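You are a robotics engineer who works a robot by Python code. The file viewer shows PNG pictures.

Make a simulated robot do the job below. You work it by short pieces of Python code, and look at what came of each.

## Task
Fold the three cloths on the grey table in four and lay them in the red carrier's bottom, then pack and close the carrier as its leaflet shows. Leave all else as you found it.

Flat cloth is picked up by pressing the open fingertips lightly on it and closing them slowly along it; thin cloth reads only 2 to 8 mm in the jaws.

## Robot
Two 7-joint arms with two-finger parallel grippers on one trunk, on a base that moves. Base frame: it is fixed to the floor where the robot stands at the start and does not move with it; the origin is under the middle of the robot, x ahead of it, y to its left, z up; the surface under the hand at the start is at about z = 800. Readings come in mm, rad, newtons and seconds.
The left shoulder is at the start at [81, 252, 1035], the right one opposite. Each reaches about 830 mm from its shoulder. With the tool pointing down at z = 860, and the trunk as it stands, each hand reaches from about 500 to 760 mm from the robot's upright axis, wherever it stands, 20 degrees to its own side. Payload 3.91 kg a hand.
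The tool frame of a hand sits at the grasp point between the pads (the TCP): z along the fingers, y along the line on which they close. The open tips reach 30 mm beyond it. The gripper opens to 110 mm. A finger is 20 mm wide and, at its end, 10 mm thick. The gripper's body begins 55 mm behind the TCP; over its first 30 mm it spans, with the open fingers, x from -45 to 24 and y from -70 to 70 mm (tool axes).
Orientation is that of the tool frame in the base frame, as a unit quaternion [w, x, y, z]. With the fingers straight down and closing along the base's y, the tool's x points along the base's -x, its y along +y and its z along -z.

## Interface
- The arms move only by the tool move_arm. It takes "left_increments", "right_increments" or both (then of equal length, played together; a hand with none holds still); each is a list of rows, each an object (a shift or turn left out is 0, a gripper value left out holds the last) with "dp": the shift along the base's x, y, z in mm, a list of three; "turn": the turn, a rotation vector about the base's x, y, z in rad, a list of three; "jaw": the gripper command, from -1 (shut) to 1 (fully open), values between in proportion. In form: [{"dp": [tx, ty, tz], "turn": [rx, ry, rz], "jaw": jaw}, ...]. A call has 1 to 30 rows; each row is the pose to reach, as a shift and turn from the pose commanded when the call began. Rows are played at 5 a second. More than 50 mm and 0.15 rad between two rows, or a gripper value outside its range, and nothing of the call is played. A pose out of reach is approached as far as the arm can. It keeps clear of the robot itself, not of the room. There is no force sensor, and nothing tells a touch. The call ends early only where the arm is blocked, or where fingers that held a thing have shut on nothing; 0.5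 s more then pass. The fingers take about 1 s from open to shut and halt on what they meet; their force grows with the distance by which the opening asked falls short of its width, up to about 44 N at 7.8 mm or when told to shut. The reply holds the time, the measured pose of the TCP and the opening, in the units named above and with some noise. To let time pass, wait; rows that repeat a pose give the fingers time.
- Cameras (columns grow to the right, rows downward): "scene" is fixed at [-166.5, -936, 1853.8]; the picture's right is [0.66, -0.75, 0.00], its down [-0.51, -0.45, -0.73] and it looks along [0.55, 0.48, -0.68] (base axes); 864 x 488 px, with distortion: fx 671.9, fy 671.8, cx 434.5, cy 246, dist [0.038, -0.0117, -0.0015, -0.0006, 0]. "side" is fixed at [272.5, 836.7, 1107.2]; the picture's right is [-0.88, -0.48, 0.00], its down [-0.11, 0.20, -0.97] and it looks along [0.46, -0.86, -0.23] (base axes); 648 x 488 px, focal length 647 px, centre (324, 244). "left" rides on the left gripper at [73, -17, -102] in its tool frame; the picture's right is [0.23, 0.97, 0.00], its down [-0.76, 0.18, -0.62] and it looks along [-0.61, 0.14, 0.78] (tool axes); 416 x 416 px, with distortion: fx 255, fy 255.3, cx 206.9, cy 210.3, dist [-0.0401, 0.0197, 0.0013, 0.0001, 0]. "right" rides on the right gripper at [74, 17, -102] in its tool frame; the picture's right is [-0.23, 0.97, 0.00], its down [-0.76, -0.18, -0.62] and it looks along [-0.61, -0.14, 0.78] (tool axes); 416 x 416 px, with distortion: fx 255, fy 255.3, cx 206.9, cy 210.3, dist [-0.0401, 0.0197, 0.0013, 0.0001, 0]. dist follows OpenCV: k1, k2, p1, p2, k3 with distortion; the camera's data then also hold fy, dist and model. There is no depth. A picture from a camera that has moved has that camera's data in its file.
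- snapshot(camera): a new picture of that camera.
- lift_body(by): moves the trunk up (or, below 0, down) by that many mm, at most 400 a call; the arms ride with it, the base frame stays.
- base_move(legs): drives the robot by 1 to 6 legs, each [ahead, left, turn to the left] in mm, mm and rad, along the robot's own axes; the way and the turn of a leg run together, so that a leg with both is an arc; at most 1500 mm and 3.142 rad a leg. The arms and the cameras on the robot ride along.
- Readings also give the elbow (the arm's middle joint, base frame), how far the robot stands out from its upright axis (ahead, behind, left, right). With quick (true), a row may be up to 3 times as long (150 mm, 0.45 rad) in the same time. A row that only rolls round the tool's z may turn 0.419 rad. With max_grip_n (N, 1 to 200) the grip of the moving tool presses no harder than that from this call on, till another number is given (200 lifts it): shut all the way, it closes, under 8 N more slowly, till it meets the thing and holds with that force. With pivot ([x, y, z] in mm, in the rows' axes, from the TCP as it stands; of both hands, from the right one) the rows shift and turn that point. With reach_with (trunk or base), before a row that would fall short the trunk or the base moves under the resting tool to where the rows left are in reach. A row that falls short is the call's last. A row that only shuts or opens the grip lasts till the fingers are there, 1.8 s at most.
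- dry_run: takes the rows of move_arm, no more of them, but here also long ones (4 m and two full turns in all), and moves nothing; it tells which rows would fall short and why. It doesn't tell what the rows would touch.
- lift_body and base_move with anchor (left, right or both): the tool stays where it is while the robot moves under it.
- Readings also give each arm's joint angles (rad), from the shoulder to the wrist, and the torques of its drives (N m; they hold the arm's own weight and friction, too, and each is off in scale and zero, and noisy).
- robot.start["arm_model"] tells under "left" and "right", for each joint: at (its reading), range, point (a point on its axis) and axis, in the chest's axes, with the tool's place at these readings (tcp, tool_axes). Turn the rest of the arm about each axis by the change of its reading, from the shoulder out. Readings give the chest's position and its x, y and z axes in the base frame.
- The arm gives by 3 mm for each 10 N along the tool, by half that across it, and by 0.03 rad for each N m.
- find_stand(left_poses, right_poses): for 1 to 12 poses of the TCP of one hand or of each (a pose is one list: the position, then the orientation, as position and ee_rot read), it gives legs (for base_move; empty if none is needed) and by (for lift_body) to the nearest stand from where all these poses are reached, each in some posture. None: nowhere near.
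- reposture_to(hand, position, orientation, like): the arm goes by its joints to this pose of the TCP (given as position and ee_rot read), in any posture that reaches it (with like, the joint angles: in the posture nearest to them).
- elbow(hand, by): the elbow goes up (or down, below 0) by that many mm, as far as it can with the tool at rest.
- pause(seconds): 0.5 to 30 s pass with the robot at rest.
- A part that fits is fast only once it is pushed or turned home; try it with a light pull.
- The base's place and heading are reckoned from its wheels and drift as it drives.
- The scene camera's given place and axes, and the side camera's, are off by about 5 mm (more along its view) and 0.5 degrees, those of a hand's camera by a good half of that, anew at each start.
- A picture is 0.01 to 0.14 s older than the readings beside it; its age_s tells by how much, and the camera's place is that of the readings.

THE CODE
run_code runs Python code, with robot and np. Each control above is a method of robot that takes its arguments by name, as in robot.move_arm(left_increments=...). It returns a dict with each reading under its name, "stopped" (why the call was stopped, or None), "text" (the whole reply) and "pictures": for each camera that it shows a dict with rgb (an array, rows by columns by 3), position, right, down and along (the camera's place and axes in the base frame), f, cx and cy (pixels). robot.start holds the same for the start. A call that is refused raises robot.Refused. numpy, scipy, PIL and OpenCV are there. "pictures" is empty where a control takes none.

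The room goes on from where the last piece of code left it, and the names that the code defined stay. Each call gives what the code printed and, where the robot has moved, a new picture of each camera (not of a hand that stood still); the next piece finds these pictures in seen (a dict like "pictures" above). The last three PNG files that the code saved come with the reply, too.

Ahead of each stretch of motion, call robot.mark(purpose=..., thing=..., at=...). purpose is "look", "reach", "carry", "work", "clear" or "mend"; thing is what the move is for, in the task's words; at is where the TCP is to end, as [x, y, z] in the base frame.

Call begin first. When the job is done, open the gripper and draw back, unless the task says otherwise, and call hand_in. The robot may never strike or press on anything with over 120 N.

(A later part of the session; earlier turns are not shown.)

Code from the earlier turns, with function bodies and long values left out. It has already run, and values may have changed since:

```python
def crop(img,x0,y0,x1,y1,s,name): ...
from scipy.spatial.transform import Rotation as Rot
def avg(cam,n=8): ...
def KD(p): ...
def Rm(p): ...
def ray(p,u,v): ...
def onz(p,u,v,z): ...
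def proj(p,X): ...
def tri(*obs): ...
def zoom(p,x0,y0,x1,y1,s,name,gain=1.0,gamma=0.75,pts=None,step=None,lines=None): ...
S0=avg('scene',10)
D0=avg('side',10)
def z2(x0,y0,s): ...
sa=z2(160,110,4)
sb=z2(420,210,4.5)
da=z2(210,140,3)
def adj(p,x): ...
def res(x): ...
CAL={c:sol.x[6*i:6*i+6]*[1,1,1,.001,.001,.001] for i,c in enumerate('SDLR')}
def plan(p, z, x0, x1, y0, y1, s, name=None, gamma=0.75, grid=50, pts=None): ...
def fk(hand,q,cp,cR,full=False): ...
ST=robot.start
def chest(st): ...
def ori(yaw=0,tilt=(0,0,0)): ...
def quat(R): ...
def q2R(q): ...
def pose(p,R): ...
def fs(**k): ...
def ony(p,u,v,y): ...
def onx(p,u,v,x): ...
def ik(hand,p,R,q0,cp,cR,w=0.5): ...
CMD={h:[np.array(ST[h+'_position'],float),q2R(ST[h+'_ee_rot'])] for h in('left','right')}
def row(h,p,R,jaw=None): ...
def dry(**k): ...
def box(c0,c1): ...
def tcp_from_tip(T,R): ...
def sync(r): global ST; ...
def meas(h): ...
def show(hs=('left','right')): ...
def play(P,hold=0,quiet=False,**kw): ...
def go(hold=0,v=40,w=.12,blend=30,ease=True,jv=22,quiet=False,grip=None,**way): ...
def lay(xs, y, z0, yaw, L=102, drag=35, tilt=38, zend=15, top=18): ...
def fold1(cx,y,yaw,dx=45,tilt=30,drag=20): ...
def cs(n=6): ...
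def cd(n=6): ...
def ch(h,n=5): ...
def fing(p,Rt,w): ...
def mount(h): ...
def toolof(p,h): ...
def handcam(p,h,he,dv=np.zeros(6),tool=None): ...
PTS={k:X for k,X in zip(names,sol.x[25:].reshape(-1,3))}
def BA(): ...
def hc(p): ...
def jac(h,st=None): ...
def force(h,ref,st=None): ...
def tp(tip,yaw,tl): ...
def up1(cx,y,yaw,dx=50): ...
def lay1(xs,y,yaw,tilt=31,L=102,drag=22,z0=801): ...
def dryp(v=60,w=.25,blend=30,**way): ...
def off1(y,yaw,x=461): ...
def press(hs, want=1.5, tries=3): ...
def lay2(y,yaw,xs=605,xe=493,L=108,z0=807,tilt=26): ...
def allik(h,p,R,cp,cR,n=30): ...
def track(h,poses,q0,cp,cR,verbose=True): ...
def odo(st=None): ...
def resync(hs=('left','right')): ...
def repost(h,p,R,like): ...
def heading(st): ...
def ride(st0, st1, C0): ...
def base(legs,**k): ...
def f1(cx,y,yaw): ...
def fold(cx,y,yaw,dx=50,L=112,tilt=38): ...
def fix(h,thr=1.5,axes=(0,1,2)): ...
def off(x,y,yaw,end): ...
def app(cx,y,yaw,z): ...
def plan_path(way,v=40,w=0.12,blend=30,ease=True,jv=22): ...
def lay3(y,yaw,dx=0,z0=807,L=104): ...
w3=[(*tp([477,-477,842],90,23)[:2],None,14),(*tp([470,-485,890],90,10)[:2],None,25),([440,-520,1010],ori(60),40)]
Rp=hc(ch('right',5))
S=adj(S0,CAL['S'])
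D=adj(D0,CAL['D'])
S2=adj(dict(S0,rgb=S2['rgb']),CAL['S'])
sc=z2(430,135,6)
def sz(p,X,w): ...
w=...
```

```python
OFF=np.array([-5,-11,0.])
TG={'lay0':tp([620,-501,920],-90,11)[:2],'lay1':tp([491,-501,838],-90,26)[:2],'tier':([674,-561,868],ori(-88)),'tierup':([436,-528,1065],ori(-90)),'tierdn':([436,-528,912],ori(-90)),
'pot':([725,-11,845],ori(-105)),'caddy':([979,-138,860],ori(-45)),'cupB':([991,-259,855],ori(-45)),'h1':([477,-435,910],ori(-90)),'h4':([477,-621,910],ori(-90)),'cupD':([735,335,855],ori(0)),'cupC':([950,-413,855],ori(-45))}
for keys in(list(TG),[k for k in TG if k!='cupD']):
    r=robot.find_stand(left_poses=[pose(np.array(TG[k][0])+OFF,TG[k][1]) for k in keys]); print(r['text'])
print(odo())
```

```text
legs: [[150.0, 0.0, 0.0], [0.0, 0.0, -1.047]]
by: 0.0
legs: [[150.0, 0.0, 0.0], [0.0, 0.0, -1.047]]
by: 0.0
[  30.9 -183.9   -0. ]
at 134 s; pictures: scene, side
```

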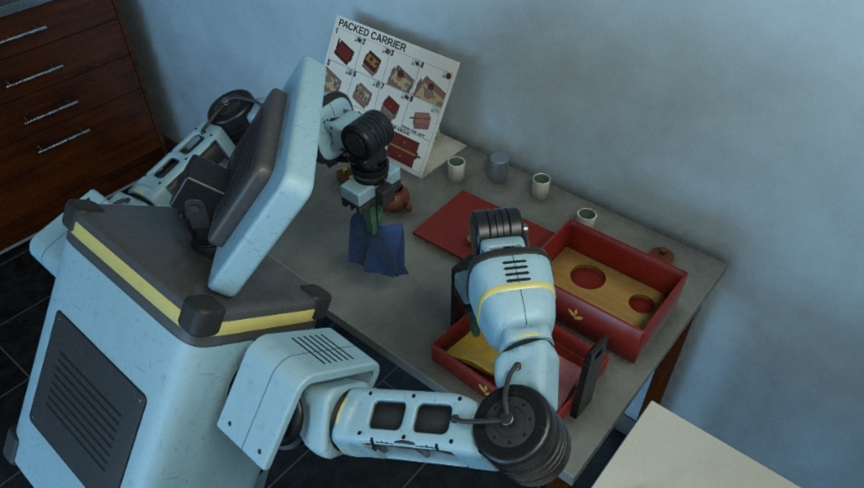

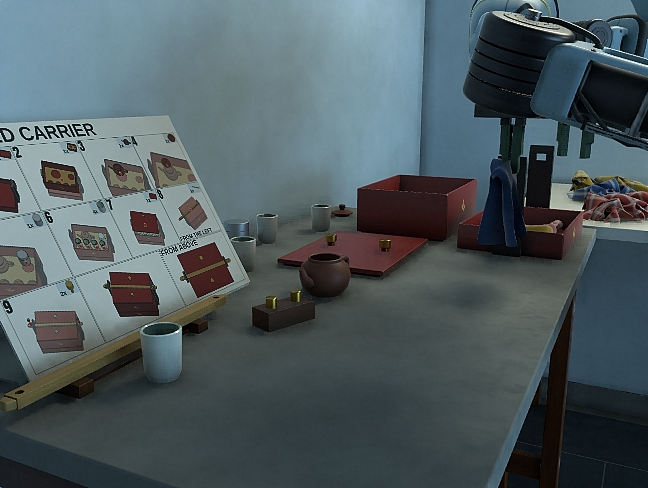

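```python
def asif(stand,way):
    # poses given for a robot at `stand` (x,y,heading), expressed for the robot where it is now
    o=odo(); h0=heading(ST); Rz=Rot.from_euler('z',h0-stand[2]).as_matrix()
    return [(Rz@(np.array(e[0],float)-[stand[0],stand[1],0])+[o[0],o[1],0],Rz@e[1]) for e in way]
def chest_at(stand):
    Rz=Rot.from_euler('z',stand[2]).as_matrix(); cp0,cR0=chest(robot.start); return Rz@cp0+[stand[0],stand[1],0],Rz@cR0
def W(*l): return [(np.array(p,float)+OFF,R) for p,R in l]
def drylong(h,way):
    r=robot.dry_run(**{h+'_increments':[row(h,p,R) for p,R in way]}); print(r['text'])
B=(178,-200,np.radians(-58))
A1=W(([440,-560,1010],ori(-130)),*[e[:2] for e in lay3(-501,-90,0,z0=822)],([470,-510,1000],ori(-90)),([674,-561,990],ori(-88)),([674,-561,868],ori(-88)),([674,-561,1065],ori(-88)),([436,-528,1065],ori(-90)),([436,-528,912],ori(-90)),([436,-528,1040],ori(-90)),([725,-11,1000],ori(-105)),([725,-11,845],ori(-105)),([725,-11,1060],ori(-105)),([569,-483,1060],ori(-90)),([569,-483,905],ori(-90)))
A2=W(([569,-483,1040],ori(-90)),([979,-138,930],ori(-45)),([979,-138,860],ori(-45)),([700,-500,1060],ori(-90)),([570,-608,1060],ori(-90)),([570,-608,915],ori(-90)),([477,-435,1040],ori(-90)),([477,-435,910],ori(-90)),([477,-621,1040],ori(-90)),([477,-621,910],ori(-90)),([700,-500,1040],ori(-70)),([950,-413,855],ori(-45)),([991,-259,855],ori(-45)),([735,335,950],ori(0)),([735,335,855],ori(0)))
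drylong('left',asif(B,A1)); drylong('left',asif(B,A2))
q=np.array(ST['left_joint angles']); cpB,cRB=chest_at(B)
for p,R in A1+A2:
    q,e,a=ik('left',p,R,q,cpB,cRB,w=.3); print(p,np.round(q,2).tolist(),round(e,1),round(a,3),fk('left',q,cpB,cRB,True)[2][3])
```

```text
every row is in reach
left hand would fall short: row 15 (row 15: joint 2, 6 at its end (1 is at the shoulder); short by 12.0 mm and 0.0 rad; another posture of the arm reaches the last pose; with reach_with the robot looks for a place from which the rows are in reach)
[ 435. -571. 1010.] [2.46, 0.29, -1.43, 1.71, 1.89, -1.75, 0.22] 0.0 0.0 [ 655.9 -365.1 1136.2]
[ 609.3 -512.   963.4] [2.45, 0.71, -1.58, 1.92, 1.68, -1.78, 0.64] 0.0 0.0 [ 737.8 -253.8 1112.4]
[ 608.3 -512.   945.6] [2.43, 0.7, -1.6, 1.95, 1.63, -1.77, 0.67] 0.0 0.0 [ 737.9 -257.2 1106.5]
[ 574.2 -512.   937.6] [2.43, 0.63, -1.61, 2.0, 1.63, -1.77, 0.79] 0.0 0.0 [ 727.4 -279.3 1109.3]
[ 537.2 -512.   919.7] [2.41, 0.52, -1.65, 2.05, 1.6, -1.79, 0.94] 0.0 0.0 [ 709.4 -311.1 1109.5]
[ 501.3 -512.   890.1] [2.38, 0.39, -1.7, 2.08, 1.55, -1.8, 1.09] 0.0 0.0 [ 685.3 -346.9 1100.9]
[ 472.8 -512.   861.5] [2.34, 0.28, -1.75, 2.07, 1.5, -1.8, 1.2] 0.0 0.0 [ 660.9 -376.  1088.1]
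[ 465. -521. 1000.] [2.41, 0.45, -1.37, 1.92, 1.9, -1.77, 0.97] 0.0 0.0 [ 695.  -327.9 1119.1]
[ 669. -572.  990.] [2.37, 0.63, -1.46, 1.47, 1.72, -1.82, 0.34] 0.0 0.0 [ 729.2 -280.3 1099.2]
[ 669. -572.  868.] [2.19, 0.68, -1.54, 1.57, 1.59, -1.62, 0.36] 0.0 0.0 [ 739.8 -272.  1043.3]
[ 669. -572. 1065.] [2.49, 0.57, -1.42, 1.33, 1.78, -1.95, 0.29] 0.0 0.0 [ 713.2 -290.7 1135.9]
[ 431. -539. 1065.] [2.58, 0.32, -1.38, 1.74, 2.03, -1.8, 0.95] 0.0 0.0 [ 656.4 -345.  1172.4]
[ 431. -539.  912.] [2.35, 0.36, -1.56, 1.95, 1.76, -1.58, 1.03] 0.0 0.0 [ 679.2 -355.7 1094.7]
[ 431. -539. 1040.] [2.54, 0.33, -1.4, 1.79, 1.99, -1.76, 0.97] 0.0 0.0 [ 662.1 -347.3 1158.8]
[ 720.  -22. 1000.] [2.15, 2.36, -1.02, 2.2, 1.92, -2.0, -0.9] 0.0 0.0 [ 533.9  183.  1053.6]
[720. -22. 845.] [2.23, 2.48, -1.59, 2.34, 1.55, -1.63, -0.97] 0.0 0.0 [ 498.3  192.  1018. ]
[ 720.  -22. 1060.] [1.92, 2.38, -0.78, 2.09, 2.07, -2.0, -0.93] 0.0 0.0 [ 529.2  176.1 1110. ]
[ 564. -494. 1060.] [2.43, 0.65, -1.24, 1.83, 1.93, -1.98, 0.73] 0.0 0.0 [ 729.6 -269.  1119. ]
[ 564. -494.  905.] [2.16, 0.74, -1.38, 2.04, 1.66, -1.74, 0.75] 0.0 0.0 [ 748.  -252.1 1041.5]
[ 564. -494. 1040.] [2.4, 0.67, -1.26, 1.87, 1.9, -1.94, 0.74] 0.0 0.0 [ 733.5 -266.  1109.5]
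[ 974. -149.  930.] [2.26, 1.59, -1.39, 1.3, 1.49, -1.83, -0.07] 0.0 0.0 [ 729.2   22.4 1042.8]
[ 974. -149.  860.] [2.16, 1.63, -1.52, 1.34, 1.56, -1.61, -0.06] 0.0 0.0 [ 724.1   31.6 1036.8]
[ 695. -511. 1060.] [2.51, 0.77, -1.44, 1.52, 1.82, -1.95, 0.27] 0.0 0.0 [ 741.2 -231.  1128.8]
[ 565. -619. 1060.] [2.51, 0.35, -1.45, 1.31, 1.84, -1.88, 0.46] 0.0 0.0 [ 668.1 -346.3 1148.8]
[ 565. -619.  915.] [2.29, 0.43, -1.55, 1.52, 1.69, -1.65, 0.54] 0.0 0.0 [ 695.4 -340.7 1076.8]
[ 472. -446. 1040.] [2.59, 0.61, -1.38, 2.11, 2.11, -1.74, 1.02] 0.0 0.0 [ 714.5 -267.6 1162.1]
[ 472. -446.  910.] [2.37, 0.64, -1.56, 2.29, 1.79, -1.56, 1.09] 0.0 0.0 [ 731.  -278.2 1095.9]
[ 472. -632. 1040.] [2.51, 0.2, -1.48, 1.37, 1.88, -1.79, 0.66] 0.0 0.0 [ 631.2 -379.1 1153. ]
[ 472. -632.  910.] [2.32, 0.25, -1.59, 1.54, 1.73, -1.59, 0.73] 0.0 0.0 [ 653.6 -382.7 1088.2]
[ 695. -511. 1040.] [2.53, 0.79, -1.52, 1.57, 1.84, -1.88, 0.62] 0.0 0.0 [ 743.4 -223.5 1128.9]
[ 945. -424.  855.] [2.24, 0.99, -1.68, 1.03, 1.63, -1.55, 0.27] 0.0 0.0 [ 766.8 -172.1 1048.4]
[ 986. -270.  855.] [2.27, 1.33, -1.68, 1.17, 1.6, -1.57, 0.06] 0.0 0.0 [ 760.2  -59.7 1043.5]
[730. 324. 950.] [2.23, 2.56, -1.17, 1.24, 1.37, -1.96, -0.36] 0.0 0.0 [ 471.6  196.5 1029.6]
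[730. 324. 855.] [2.6, 2.56, -1.22, 1.29, 1.01, -2.0, -0.44] 0.9 0.002 [483.1 178.8 933.1]
at 134 s; pictures: scene, side
```

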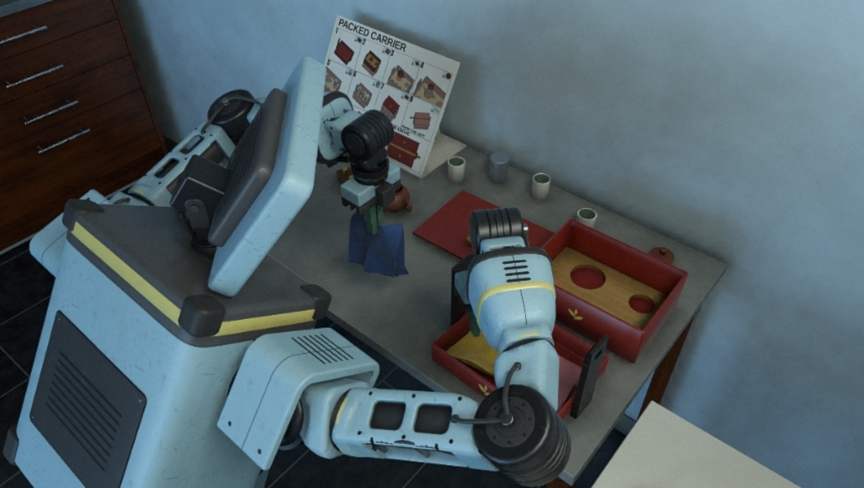

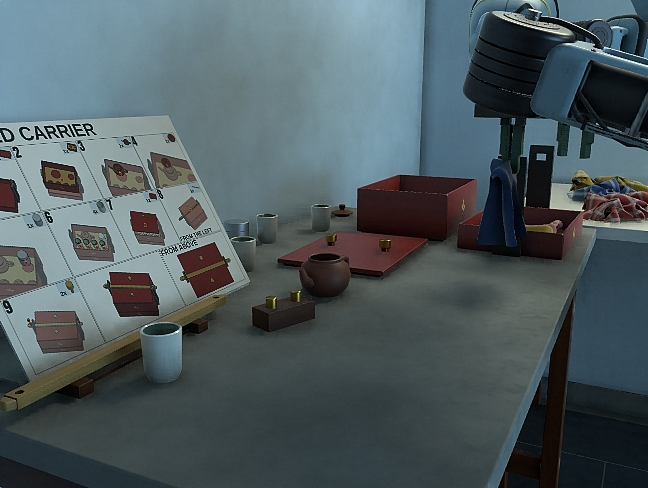

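```python
def lean(yaw,tl): return ori(yaw)@Rot.from_euler('y',-tl,degrees=True).as_matrix()
print(lean(0,35)[:,2])
B=(185,-222,np.radians(-52))
A3=W(([569,-483,1040],ori(-90)),([950,-570,930],lean(-40,35)),([972,-579,850],lean(-40,35)),([800,-500,1040],lean(-60,35)),([555,-470,1040],lean(-60,35)),([555,-470,950],lean(-60,35)),([555,-470,1040],ori(-90)),([790,-250,1000],ori(-90)),([733,-249,850],ori(-90)),([733,-249,1050],ori(-90)),([480,-528,1050],ori(-90)),([480,-528,985],ori(-90)))
for A in(A1,A2,A3): drylong('left',asif(B,A))
```

```text
[ 0.6  0.  -0.8]
left hand would fall short: row 18 (row 18: joint 2 at its end (1 is at the shoulder); short by 4.0 mm and 0.0 rad; another posture of the arm reaches the last pose; with reach_with the robot looks for a place from which the rows are in reach)
every row is in reach
every row is in reach
at 134 s; pictures: scene, side
```

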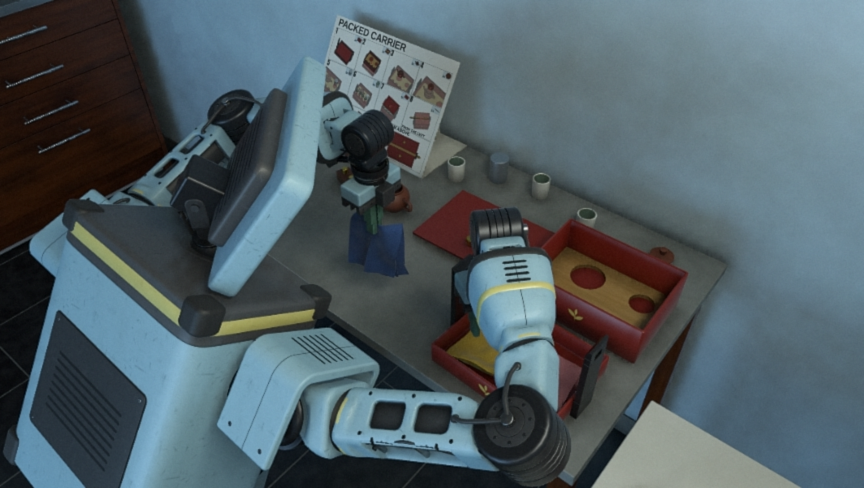

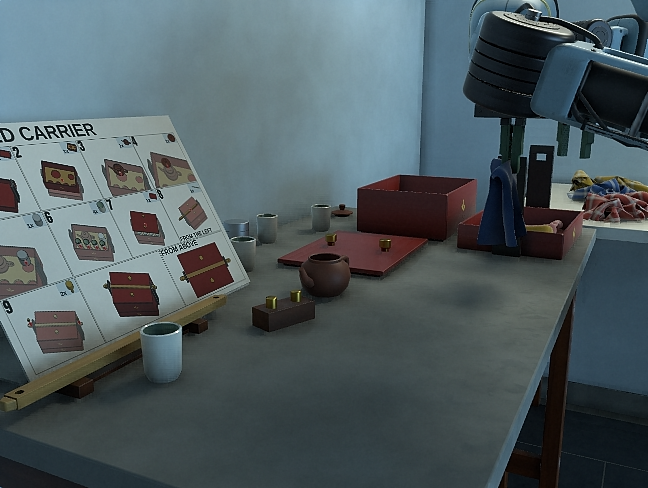

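```python
def twist(a,l,th):
    if abs(th)<1e-6: return np.array([a,l])
    return np.array([[np.sin(th),-(1-np.cos(th))],[1-np.cos(th),np.sin(th)]])/th@[a,l]
def R2(t): return np.array([[np.cos(t),-np.sin(t)],[np.sin(t),np.cos(t)]])
o=odo(); h0=heading(ST); th=B[2]-h0
p1=o[:2]+R2(h0)@twist(-25,0,th); l2=R2(B[2]).T@(np.array(B[:2])-p1); print(th,l2)
robot.mark(purpose='carry',thing='blue cloth',at=[473,-512,861])
r=base([[-25,0,float(th)],[float(l2[0]),float(l2[1]),0]])
```

```text
-0.8932707558025464 [146.7 108.4]
odo [187.7, -224.4, -0.933] heading -0.9318 stands [520.0, 320.0, 340.0, 620.0] clock 138.7
left at [ 449.3 -603.8 1009.5] err [-1.5 -0.9 -0.5] rot err(mrad) [ 6.3 -6.3  5.3] open 3.1 q [2.44, 0.16, -1.42, 1.57, 1.85, -1.77, -0.09] tq [15.81, 1.98, 8.24, -2.5, -0.08, 0.05, -0.21]
right at [ 164.4 -753.2 1009.8] err [-1.6 -0.4 -0.2] rot err(mrad) [-8.2  3.5 14.5] open 40.5 q [-0.07, 1.99, 1.03, 2.08, 2.01, -1.69, -0.22] tq [11.71, 7.19, 8.08, -3.96, 0.2, -0.1, -0.03]
at 139 s; pictures: scene, right, left, side
```

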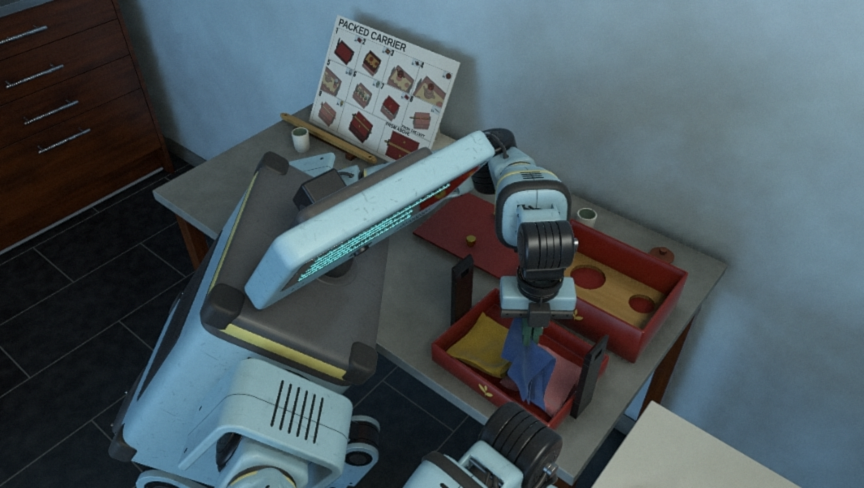

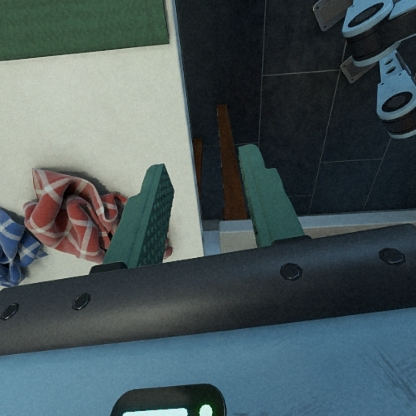

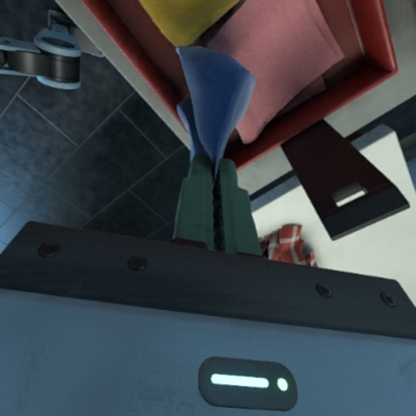

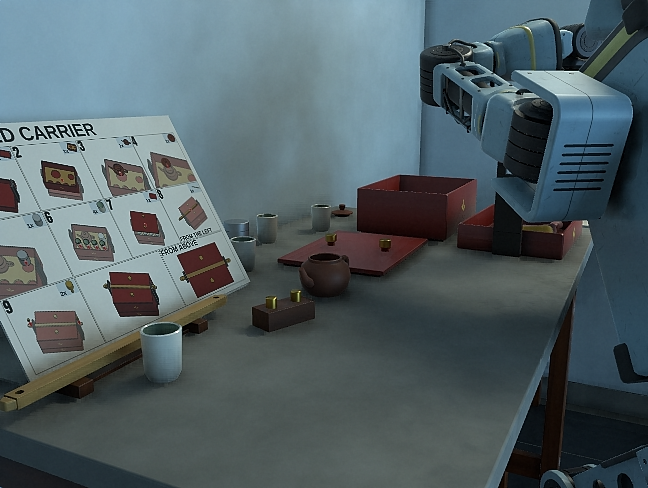

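```python
CMD['left']=list(meas('left')); CMD['right']=list(meas('right'))
Lp=hc(ch('left',6)); LT1=Lp
plan(Lp,849.4,380,700,-740,-440,3,'a.png',grid=20); zoom(Lp,230,0,416,260,4,'b.png',gain=1.3)
S3=cs(8); zoom(S3,420,230,640,450,5,'c.png')
```

```text
at 140 s; pictures: a.png, b.png, c.png
```

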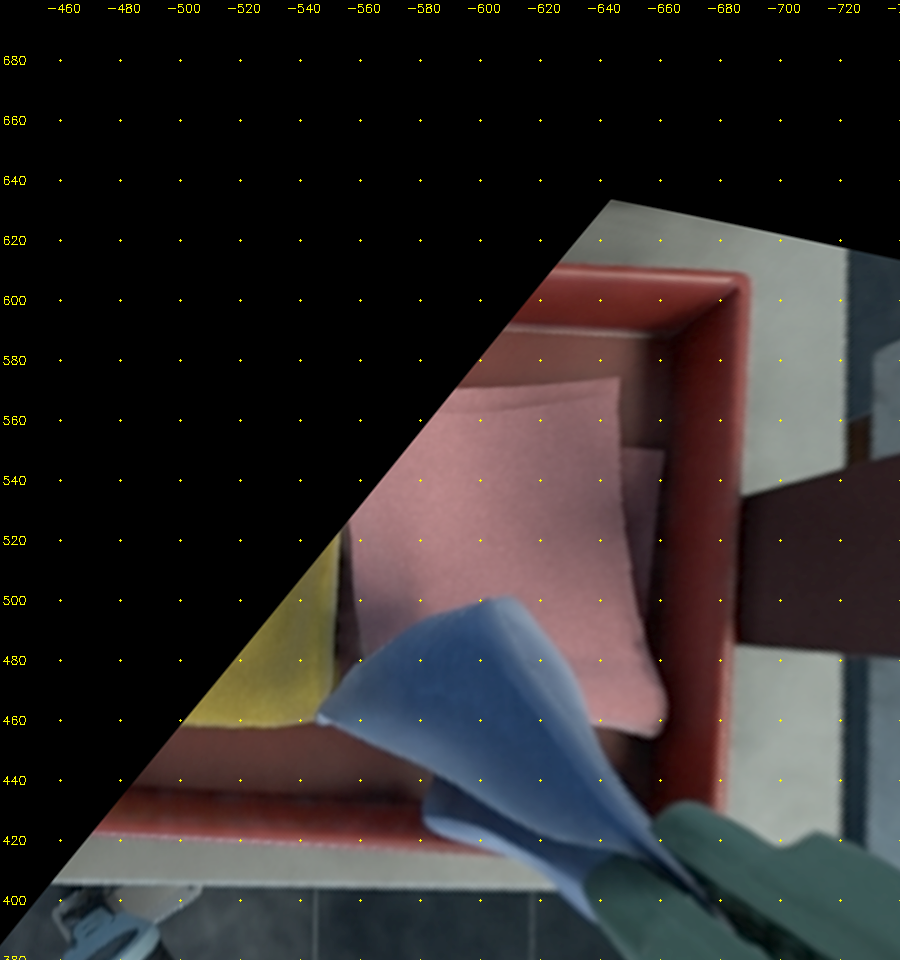

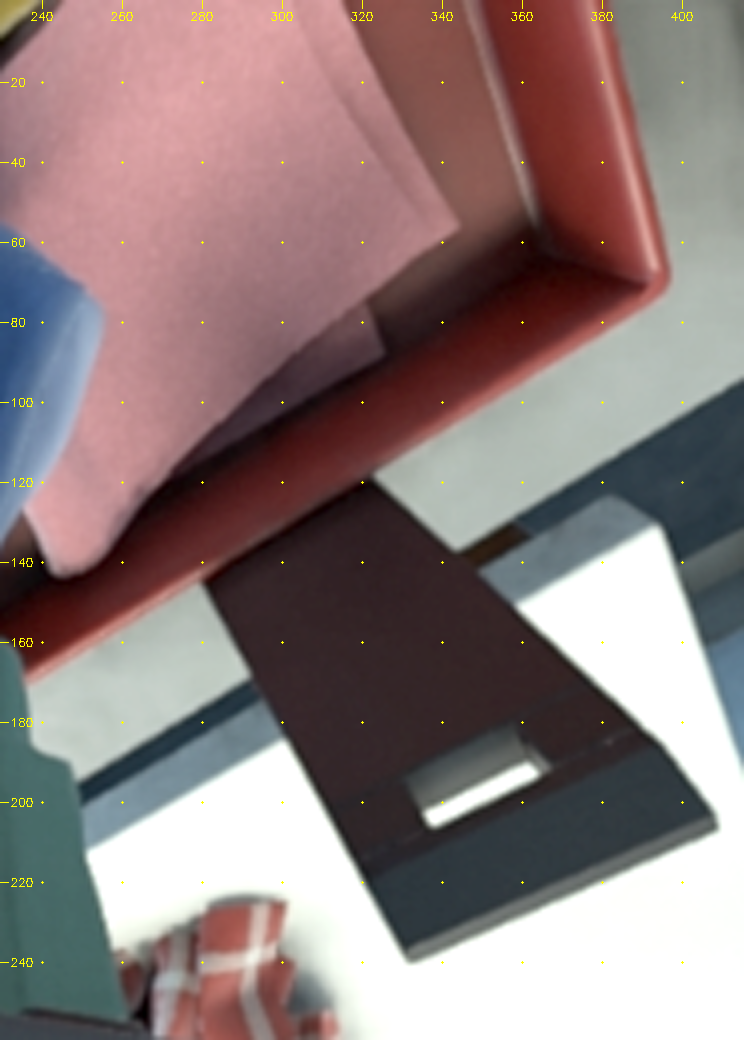

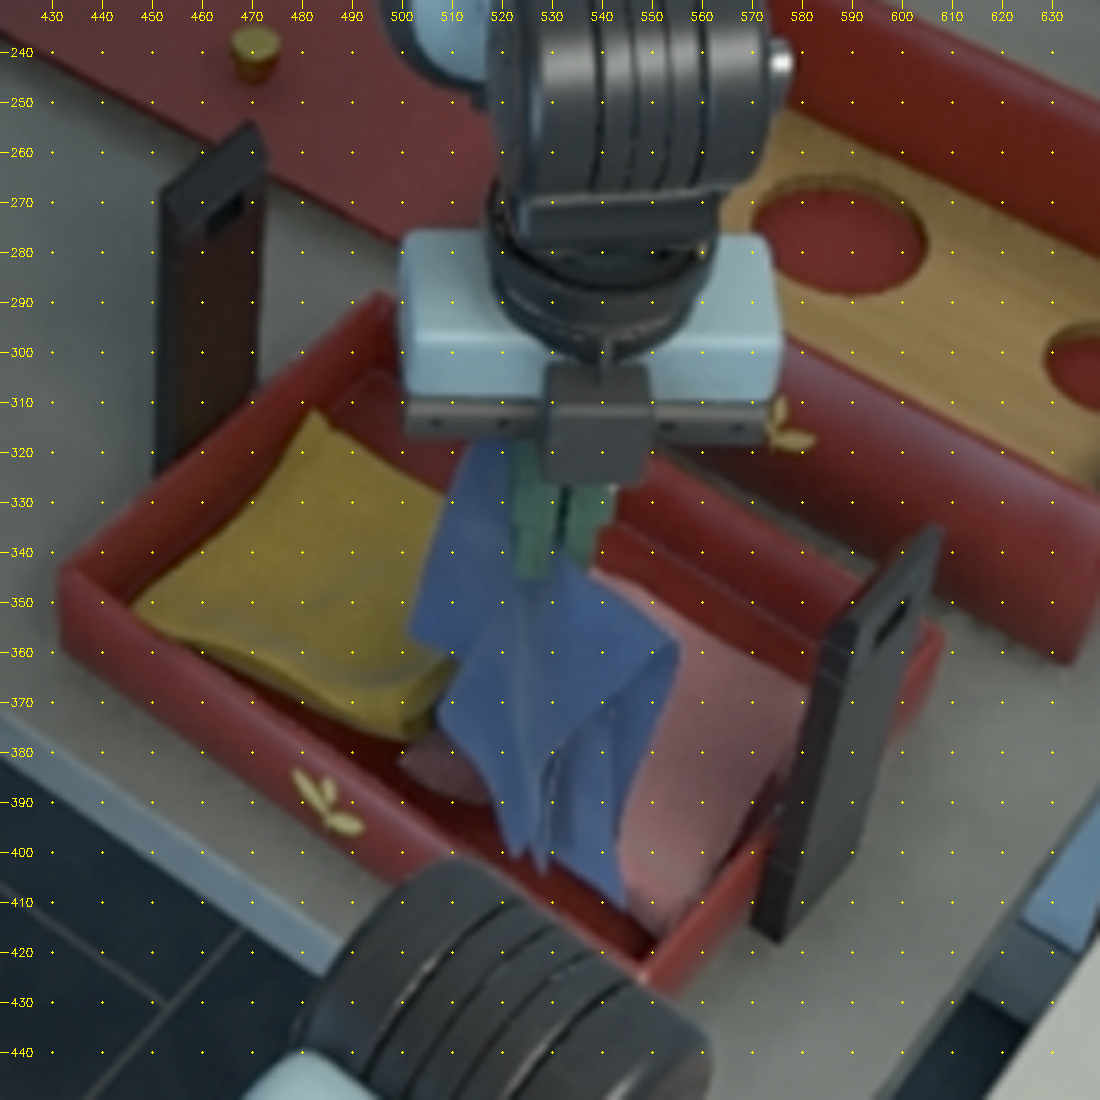

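```python
GR=np.eye(3); Gt=np.zeros(3)
def setG(dyaw,p_old,p_new):
    # points so far reckoned at p_old are truly at p_new; frame turns by dyaw (deg)
    global GR,Gt
    Rz=Rot.from_euler('z',dyaw,degrees=True).as_matrix(); t=np.r_[p_new[:2],0]-Rz@np.r_[p_old[:2],0]
    GR=Rz@GR; Gt=Rz@Gt+t
    for h in CMD: CMD[h]=[Rz@CMD[h][0]+t,Rz@CMD[h][1]]
def meas(h,st=None): st=st or ST; return GR@np.array(st[h+'_position'],float)+Gt,GR@q2R(st[h+'_ee_rot'])
def chest(st): return GR@np.array(st['chest position'],float)+Gt,GR@np.array(st['chest axes'],float).T
def heading(st): a=GR@np.array(st['chest axes'])[1]; return np.arctan2(-a[0],a[1])
def odo(st=None):
    o=np.array((st or ST)['robot x, y, heading'],float); p=GR@np.r_[o[:2],0]+Gt; return np.r_[p[:2],heading(st or ST)]
def row(h,p,R,jaw=None):
    r=dict(dp=[float(a) for a in GR.T@(np.array(p,float)-CMD[h][0])],turn=[float(a) for a in GR.T@Rot.from_matrix(R@CMD[h][1].T).as_rotvec()])
    if jaw is not None: r['jaw']=float(jaw)
    return r
def ride(st0,st1,C0):
    dh=heading(st1)-heading(st0); Rz=Rot.from_euler('z',dh).as_matrix()
    t=np.mean([GR@np.array(st1[k])+Gt-Rz@(GR@np.array(st0[k])+Gt) for k in('left_position','right_position','chest position')],0); t[2]=0
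    for h in CMD: CMD[h]=[Rz@C0[h][0]+t,Rz@C0[h][1]]
def ch(h,n=5):
    ims=[]
    for i in range(n):
        p=robot.snapshot(camera=h)['pictures'][h]; ims.append(p['rgb'].astype(float))
    p=dict(p); p['f32']=np.mean(ims,0); p['rgb']=np.clip(p['f32'],0,255).astype(np.uint8)
    p['right'],p['down'],p['along']=Rm(p)@GR.T; p['position']=GR@np.array(p['position'])+Gt
    p['hand']=h; p['cmd']=(CMD[h][0].copy(),CMD[h][1].copy()); p['jaw']=ST[h+'_gripper_width']; p['G']=(GR.copy(),Gt.copy()); return p
def mark(purpose,thing,at): robot.mark(purpose=purpose,thing=thing,at=[float(round(a,1)) for a in GR.T@(np.array(at,float)-Gt)])
def asif(stand,way):
    o=odo(); Rz=Rot.from_euler('z',o[2]-stand[2]).as_matrix()
    return [(Rz@(np.array(e[0],float)-[stand[0],stand[1],0])+[o[0],o[1],0],Rz@e[1]) for e in way]
CP0,CR0=np.array(robot.start['chest position']),np.array(robot.start['chest axes']).T
def chest_at(stand):
    Rz=Rot.from_euler('z',stand[2]).as_matrix(); return Rz@CP0+[stand[0],stand[1],0],Rz@CR0
setG(2.25,[608.5,-690],[629.6,-662.8]); show(); print('base',odo(),np.degrees(odo()[2]))
Lp=hc(ch('left',4)); plan(Lp,849.4,380,700,-740,-440,3,'a.png',grid=20,pts=[[629.6,-662.8],[432.3,-661.6],[433,-560]])
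S3=cs(4); zoom(S3,480,250,600,400,7,'b.png',lines=[proj(S3,e) for e in fing(*meas('left'),3)]+[proj(S3,meas('left')[0]+e@meas('left')[1].T) for e in box([-24,-60,-85],[24,60,-62])])
w=[tp([535,-530,975],-100,5)]+lay3(-500,-90,0,z0=822,L=104)
w3=[(*tp([483,-500,856],-90,23)[:2],None,14),(*tp([480,-515,900],-90,10)[:2],None,25),([480,-530,1000],ori(-90),40)]
print([np.round(e[0]).tolist() for e in w]); dryp(v=30,left=w+w3)
```

```text
left at [ 467.1 -582.9 1009.5] err [0. 0. 0.] rot err(mrad) [0. 0. 0.] open 3.1 q [2.44, 0.16, -1.42, 1.57, 1.85, -1.77, -0.09] tq [15.81, 1.98, 8.24, -2.5, -0.08, 0.05, -0.21]
right at [ 188.3 -743.4 1009.8] err [0. 0. 0.] rot err(mrad) [0. 0. 0.] open 40.5 q [-0.07, 1.99, 1.03, 2.08, 2.01, -1.69, -0.22] tq [11.71, 7.19, 8.08, -3.96, 0.2, -0.1, -0.03]
base [ 190.8 -214.1   -0.9] -51.13793162162669
[[532.0, -530.0, 1005.0], [614.0, -500.0, 963.0], [613.0, -500.0, 946.0], [579.0, -500.0, 938.0], [542.0, -500.0, 920.0], [506.0, -500.0, 890.0], [478.0, -500.0, 861.0]]
dry 27 every row is in reach
at 140 s; pictures: scene, side, a.png, b.png
```

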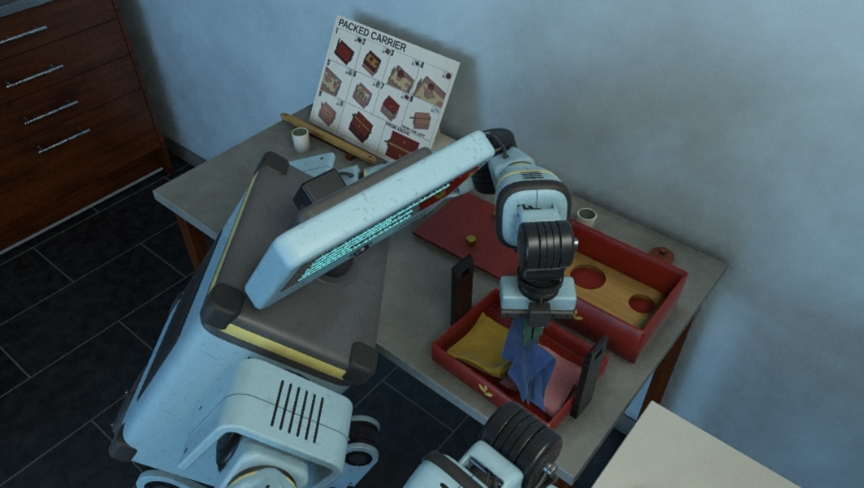

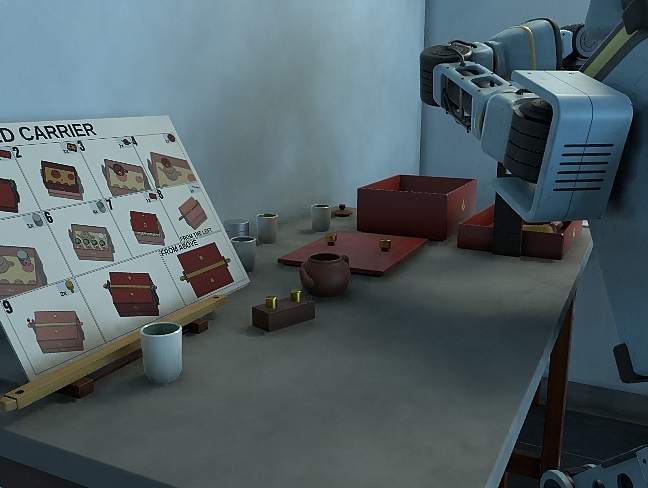

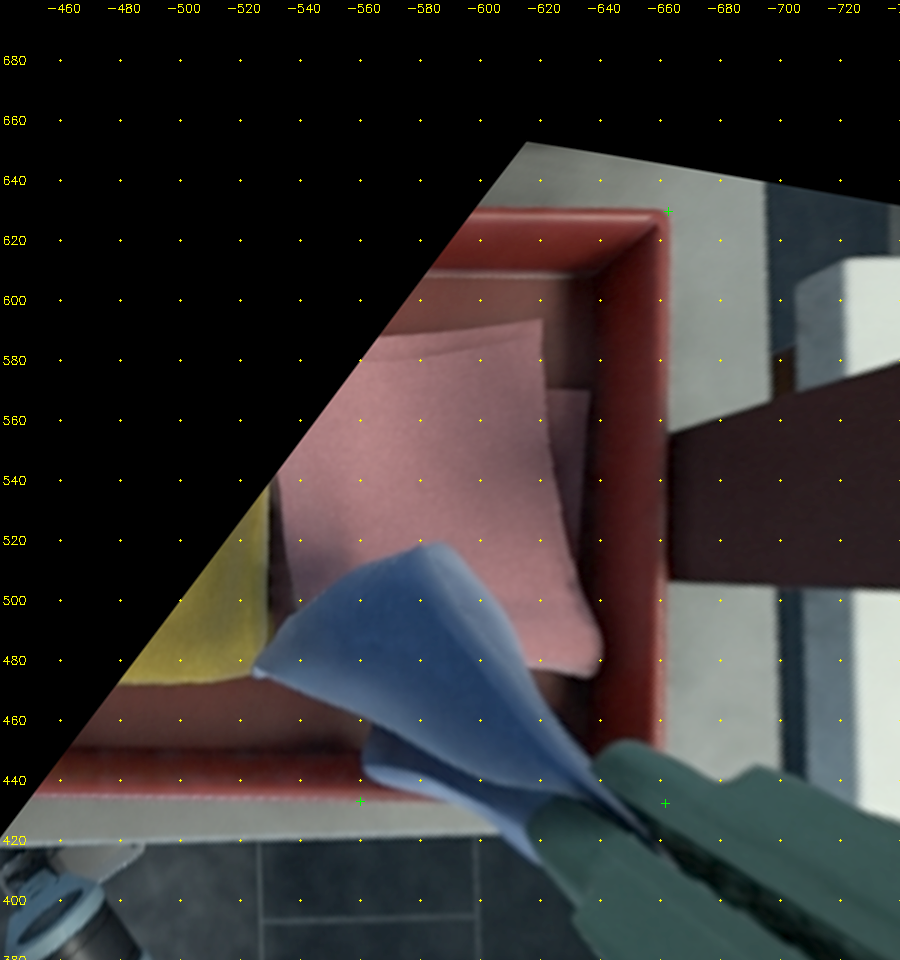

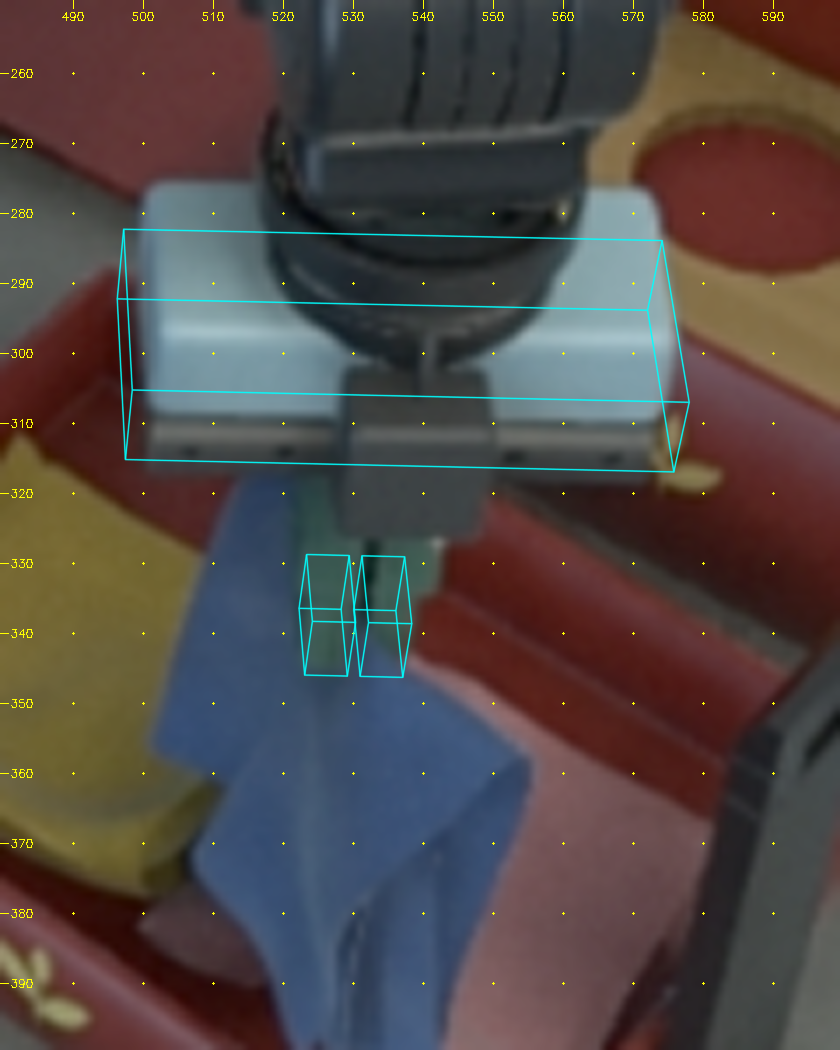

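```python
w=[tp([535,-530,978],-100,5)]+lay3(-502,-90,0,z0=824,L=104)
mark('carry','blue cloth',w[-1][0])
go(left=w,v=26,blend=18)
zoom(cs(3),420,250,640,450,5,'a.png')
```

```text
rows 25 clock 145.7 chest [226.6, -275.2, 1047.0]
left at [ 478.1 -502.1  863.3] err [ 0.2 -0.1 -0.2] rot err(mrad) [-0.1 -1.2 -4.3] open 2.7 q [2.44, 0.14, -1.81, 2.04, 1.56, -1.69, 1.18] tq [14.07, 2.24, 7.92, -2.13, -0.29, -0.49, -0.18]
at 146 s; pictures: scene, left, side, a.png
```

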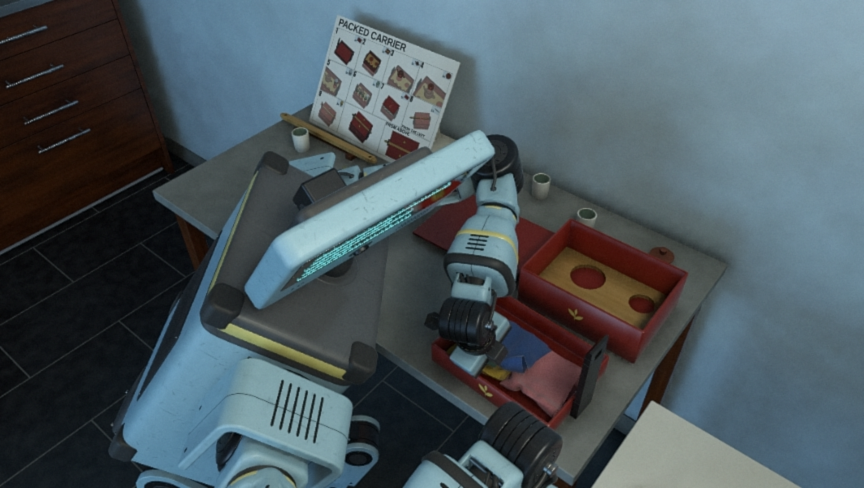

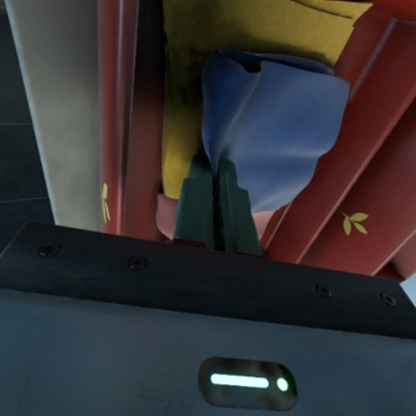

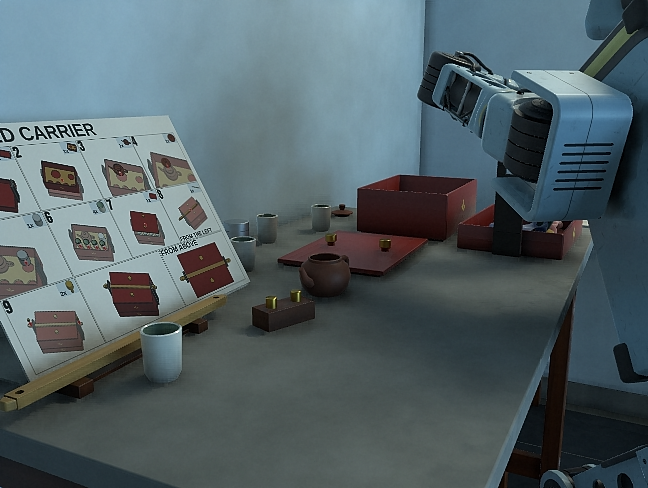

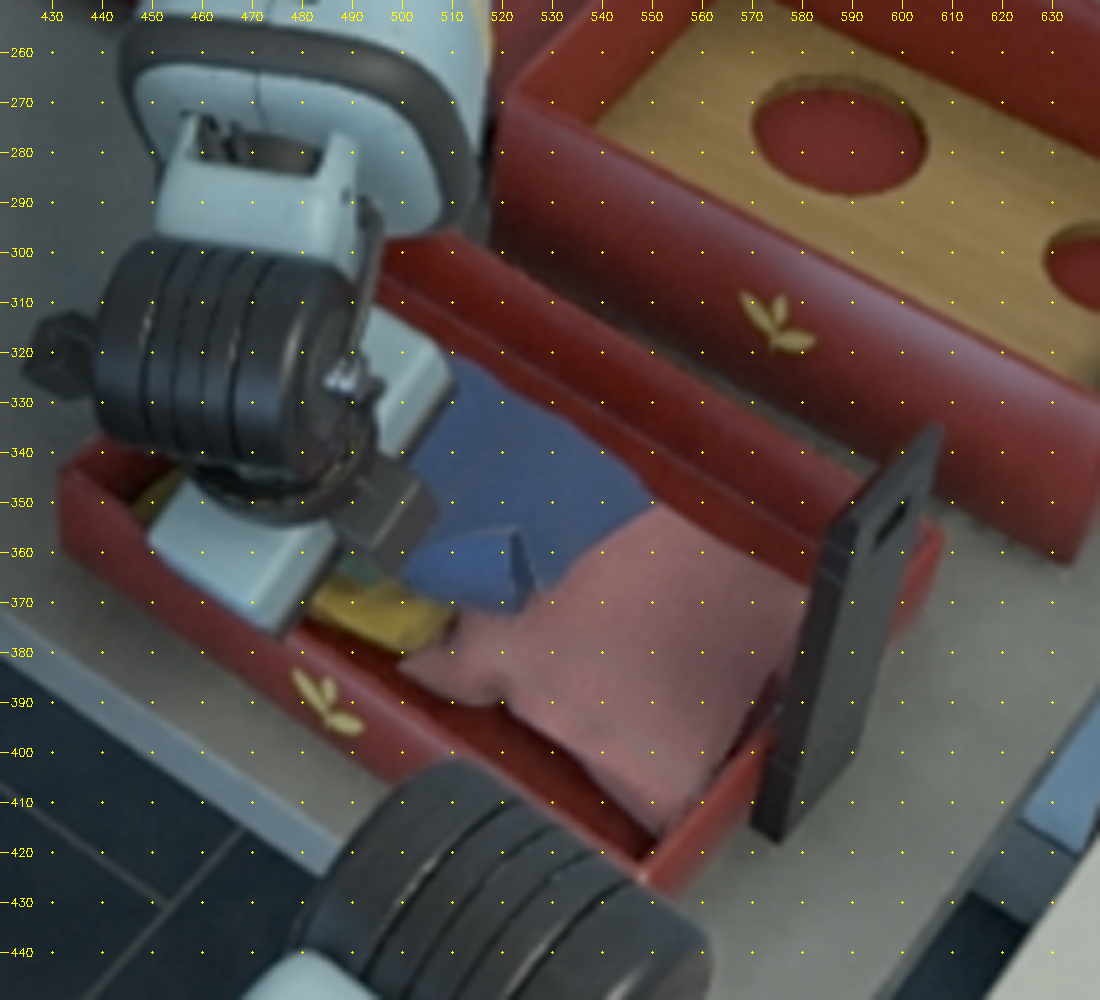

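```python
go(left=[tp([482,-502,839],-90,36)],v=8,w=.08,quiet=True)
mark('clear','blue cloth',[500,-535,1000])
go(left=[(None,None,16)],jv=8,quiet=True)
go(left=[(*tp([468,-502,860],-90,33)[:2],None,14),(*tp([470,-515,905],-90,15)[:2],None,25),([510,-535,1000],ori(-90),40)],v=35)
Lp=hc(ch('left',5)); LT2=Lp
plan(Lp,830,400,700,-700,-380,3,'a.png',grid=20,gamma=.6); zoom(cd(4),450,170,620,280,6,'b.png'); zoom(cs(4),420,250,640,450,5,'c.png')
```

```text
rows 8 clock 150.3 chest [226.7, -275.2, 1047.1]
left at [ 510.4 -535.3  999.8] err [ 0.4 -0.3 -0.2] rot err(mrad) [-0.1  5.7 -4.6] open 40.1 q [2.5, 0.37, -1.51, 1.78, 1.93, -1.68, 0.75] tq [14.93, 0.96, 8.68, -2.86, -0.06, 0.15, -0.15]
at 150 s; pictures: scene, left, side, a.png, b.png, c.png
```

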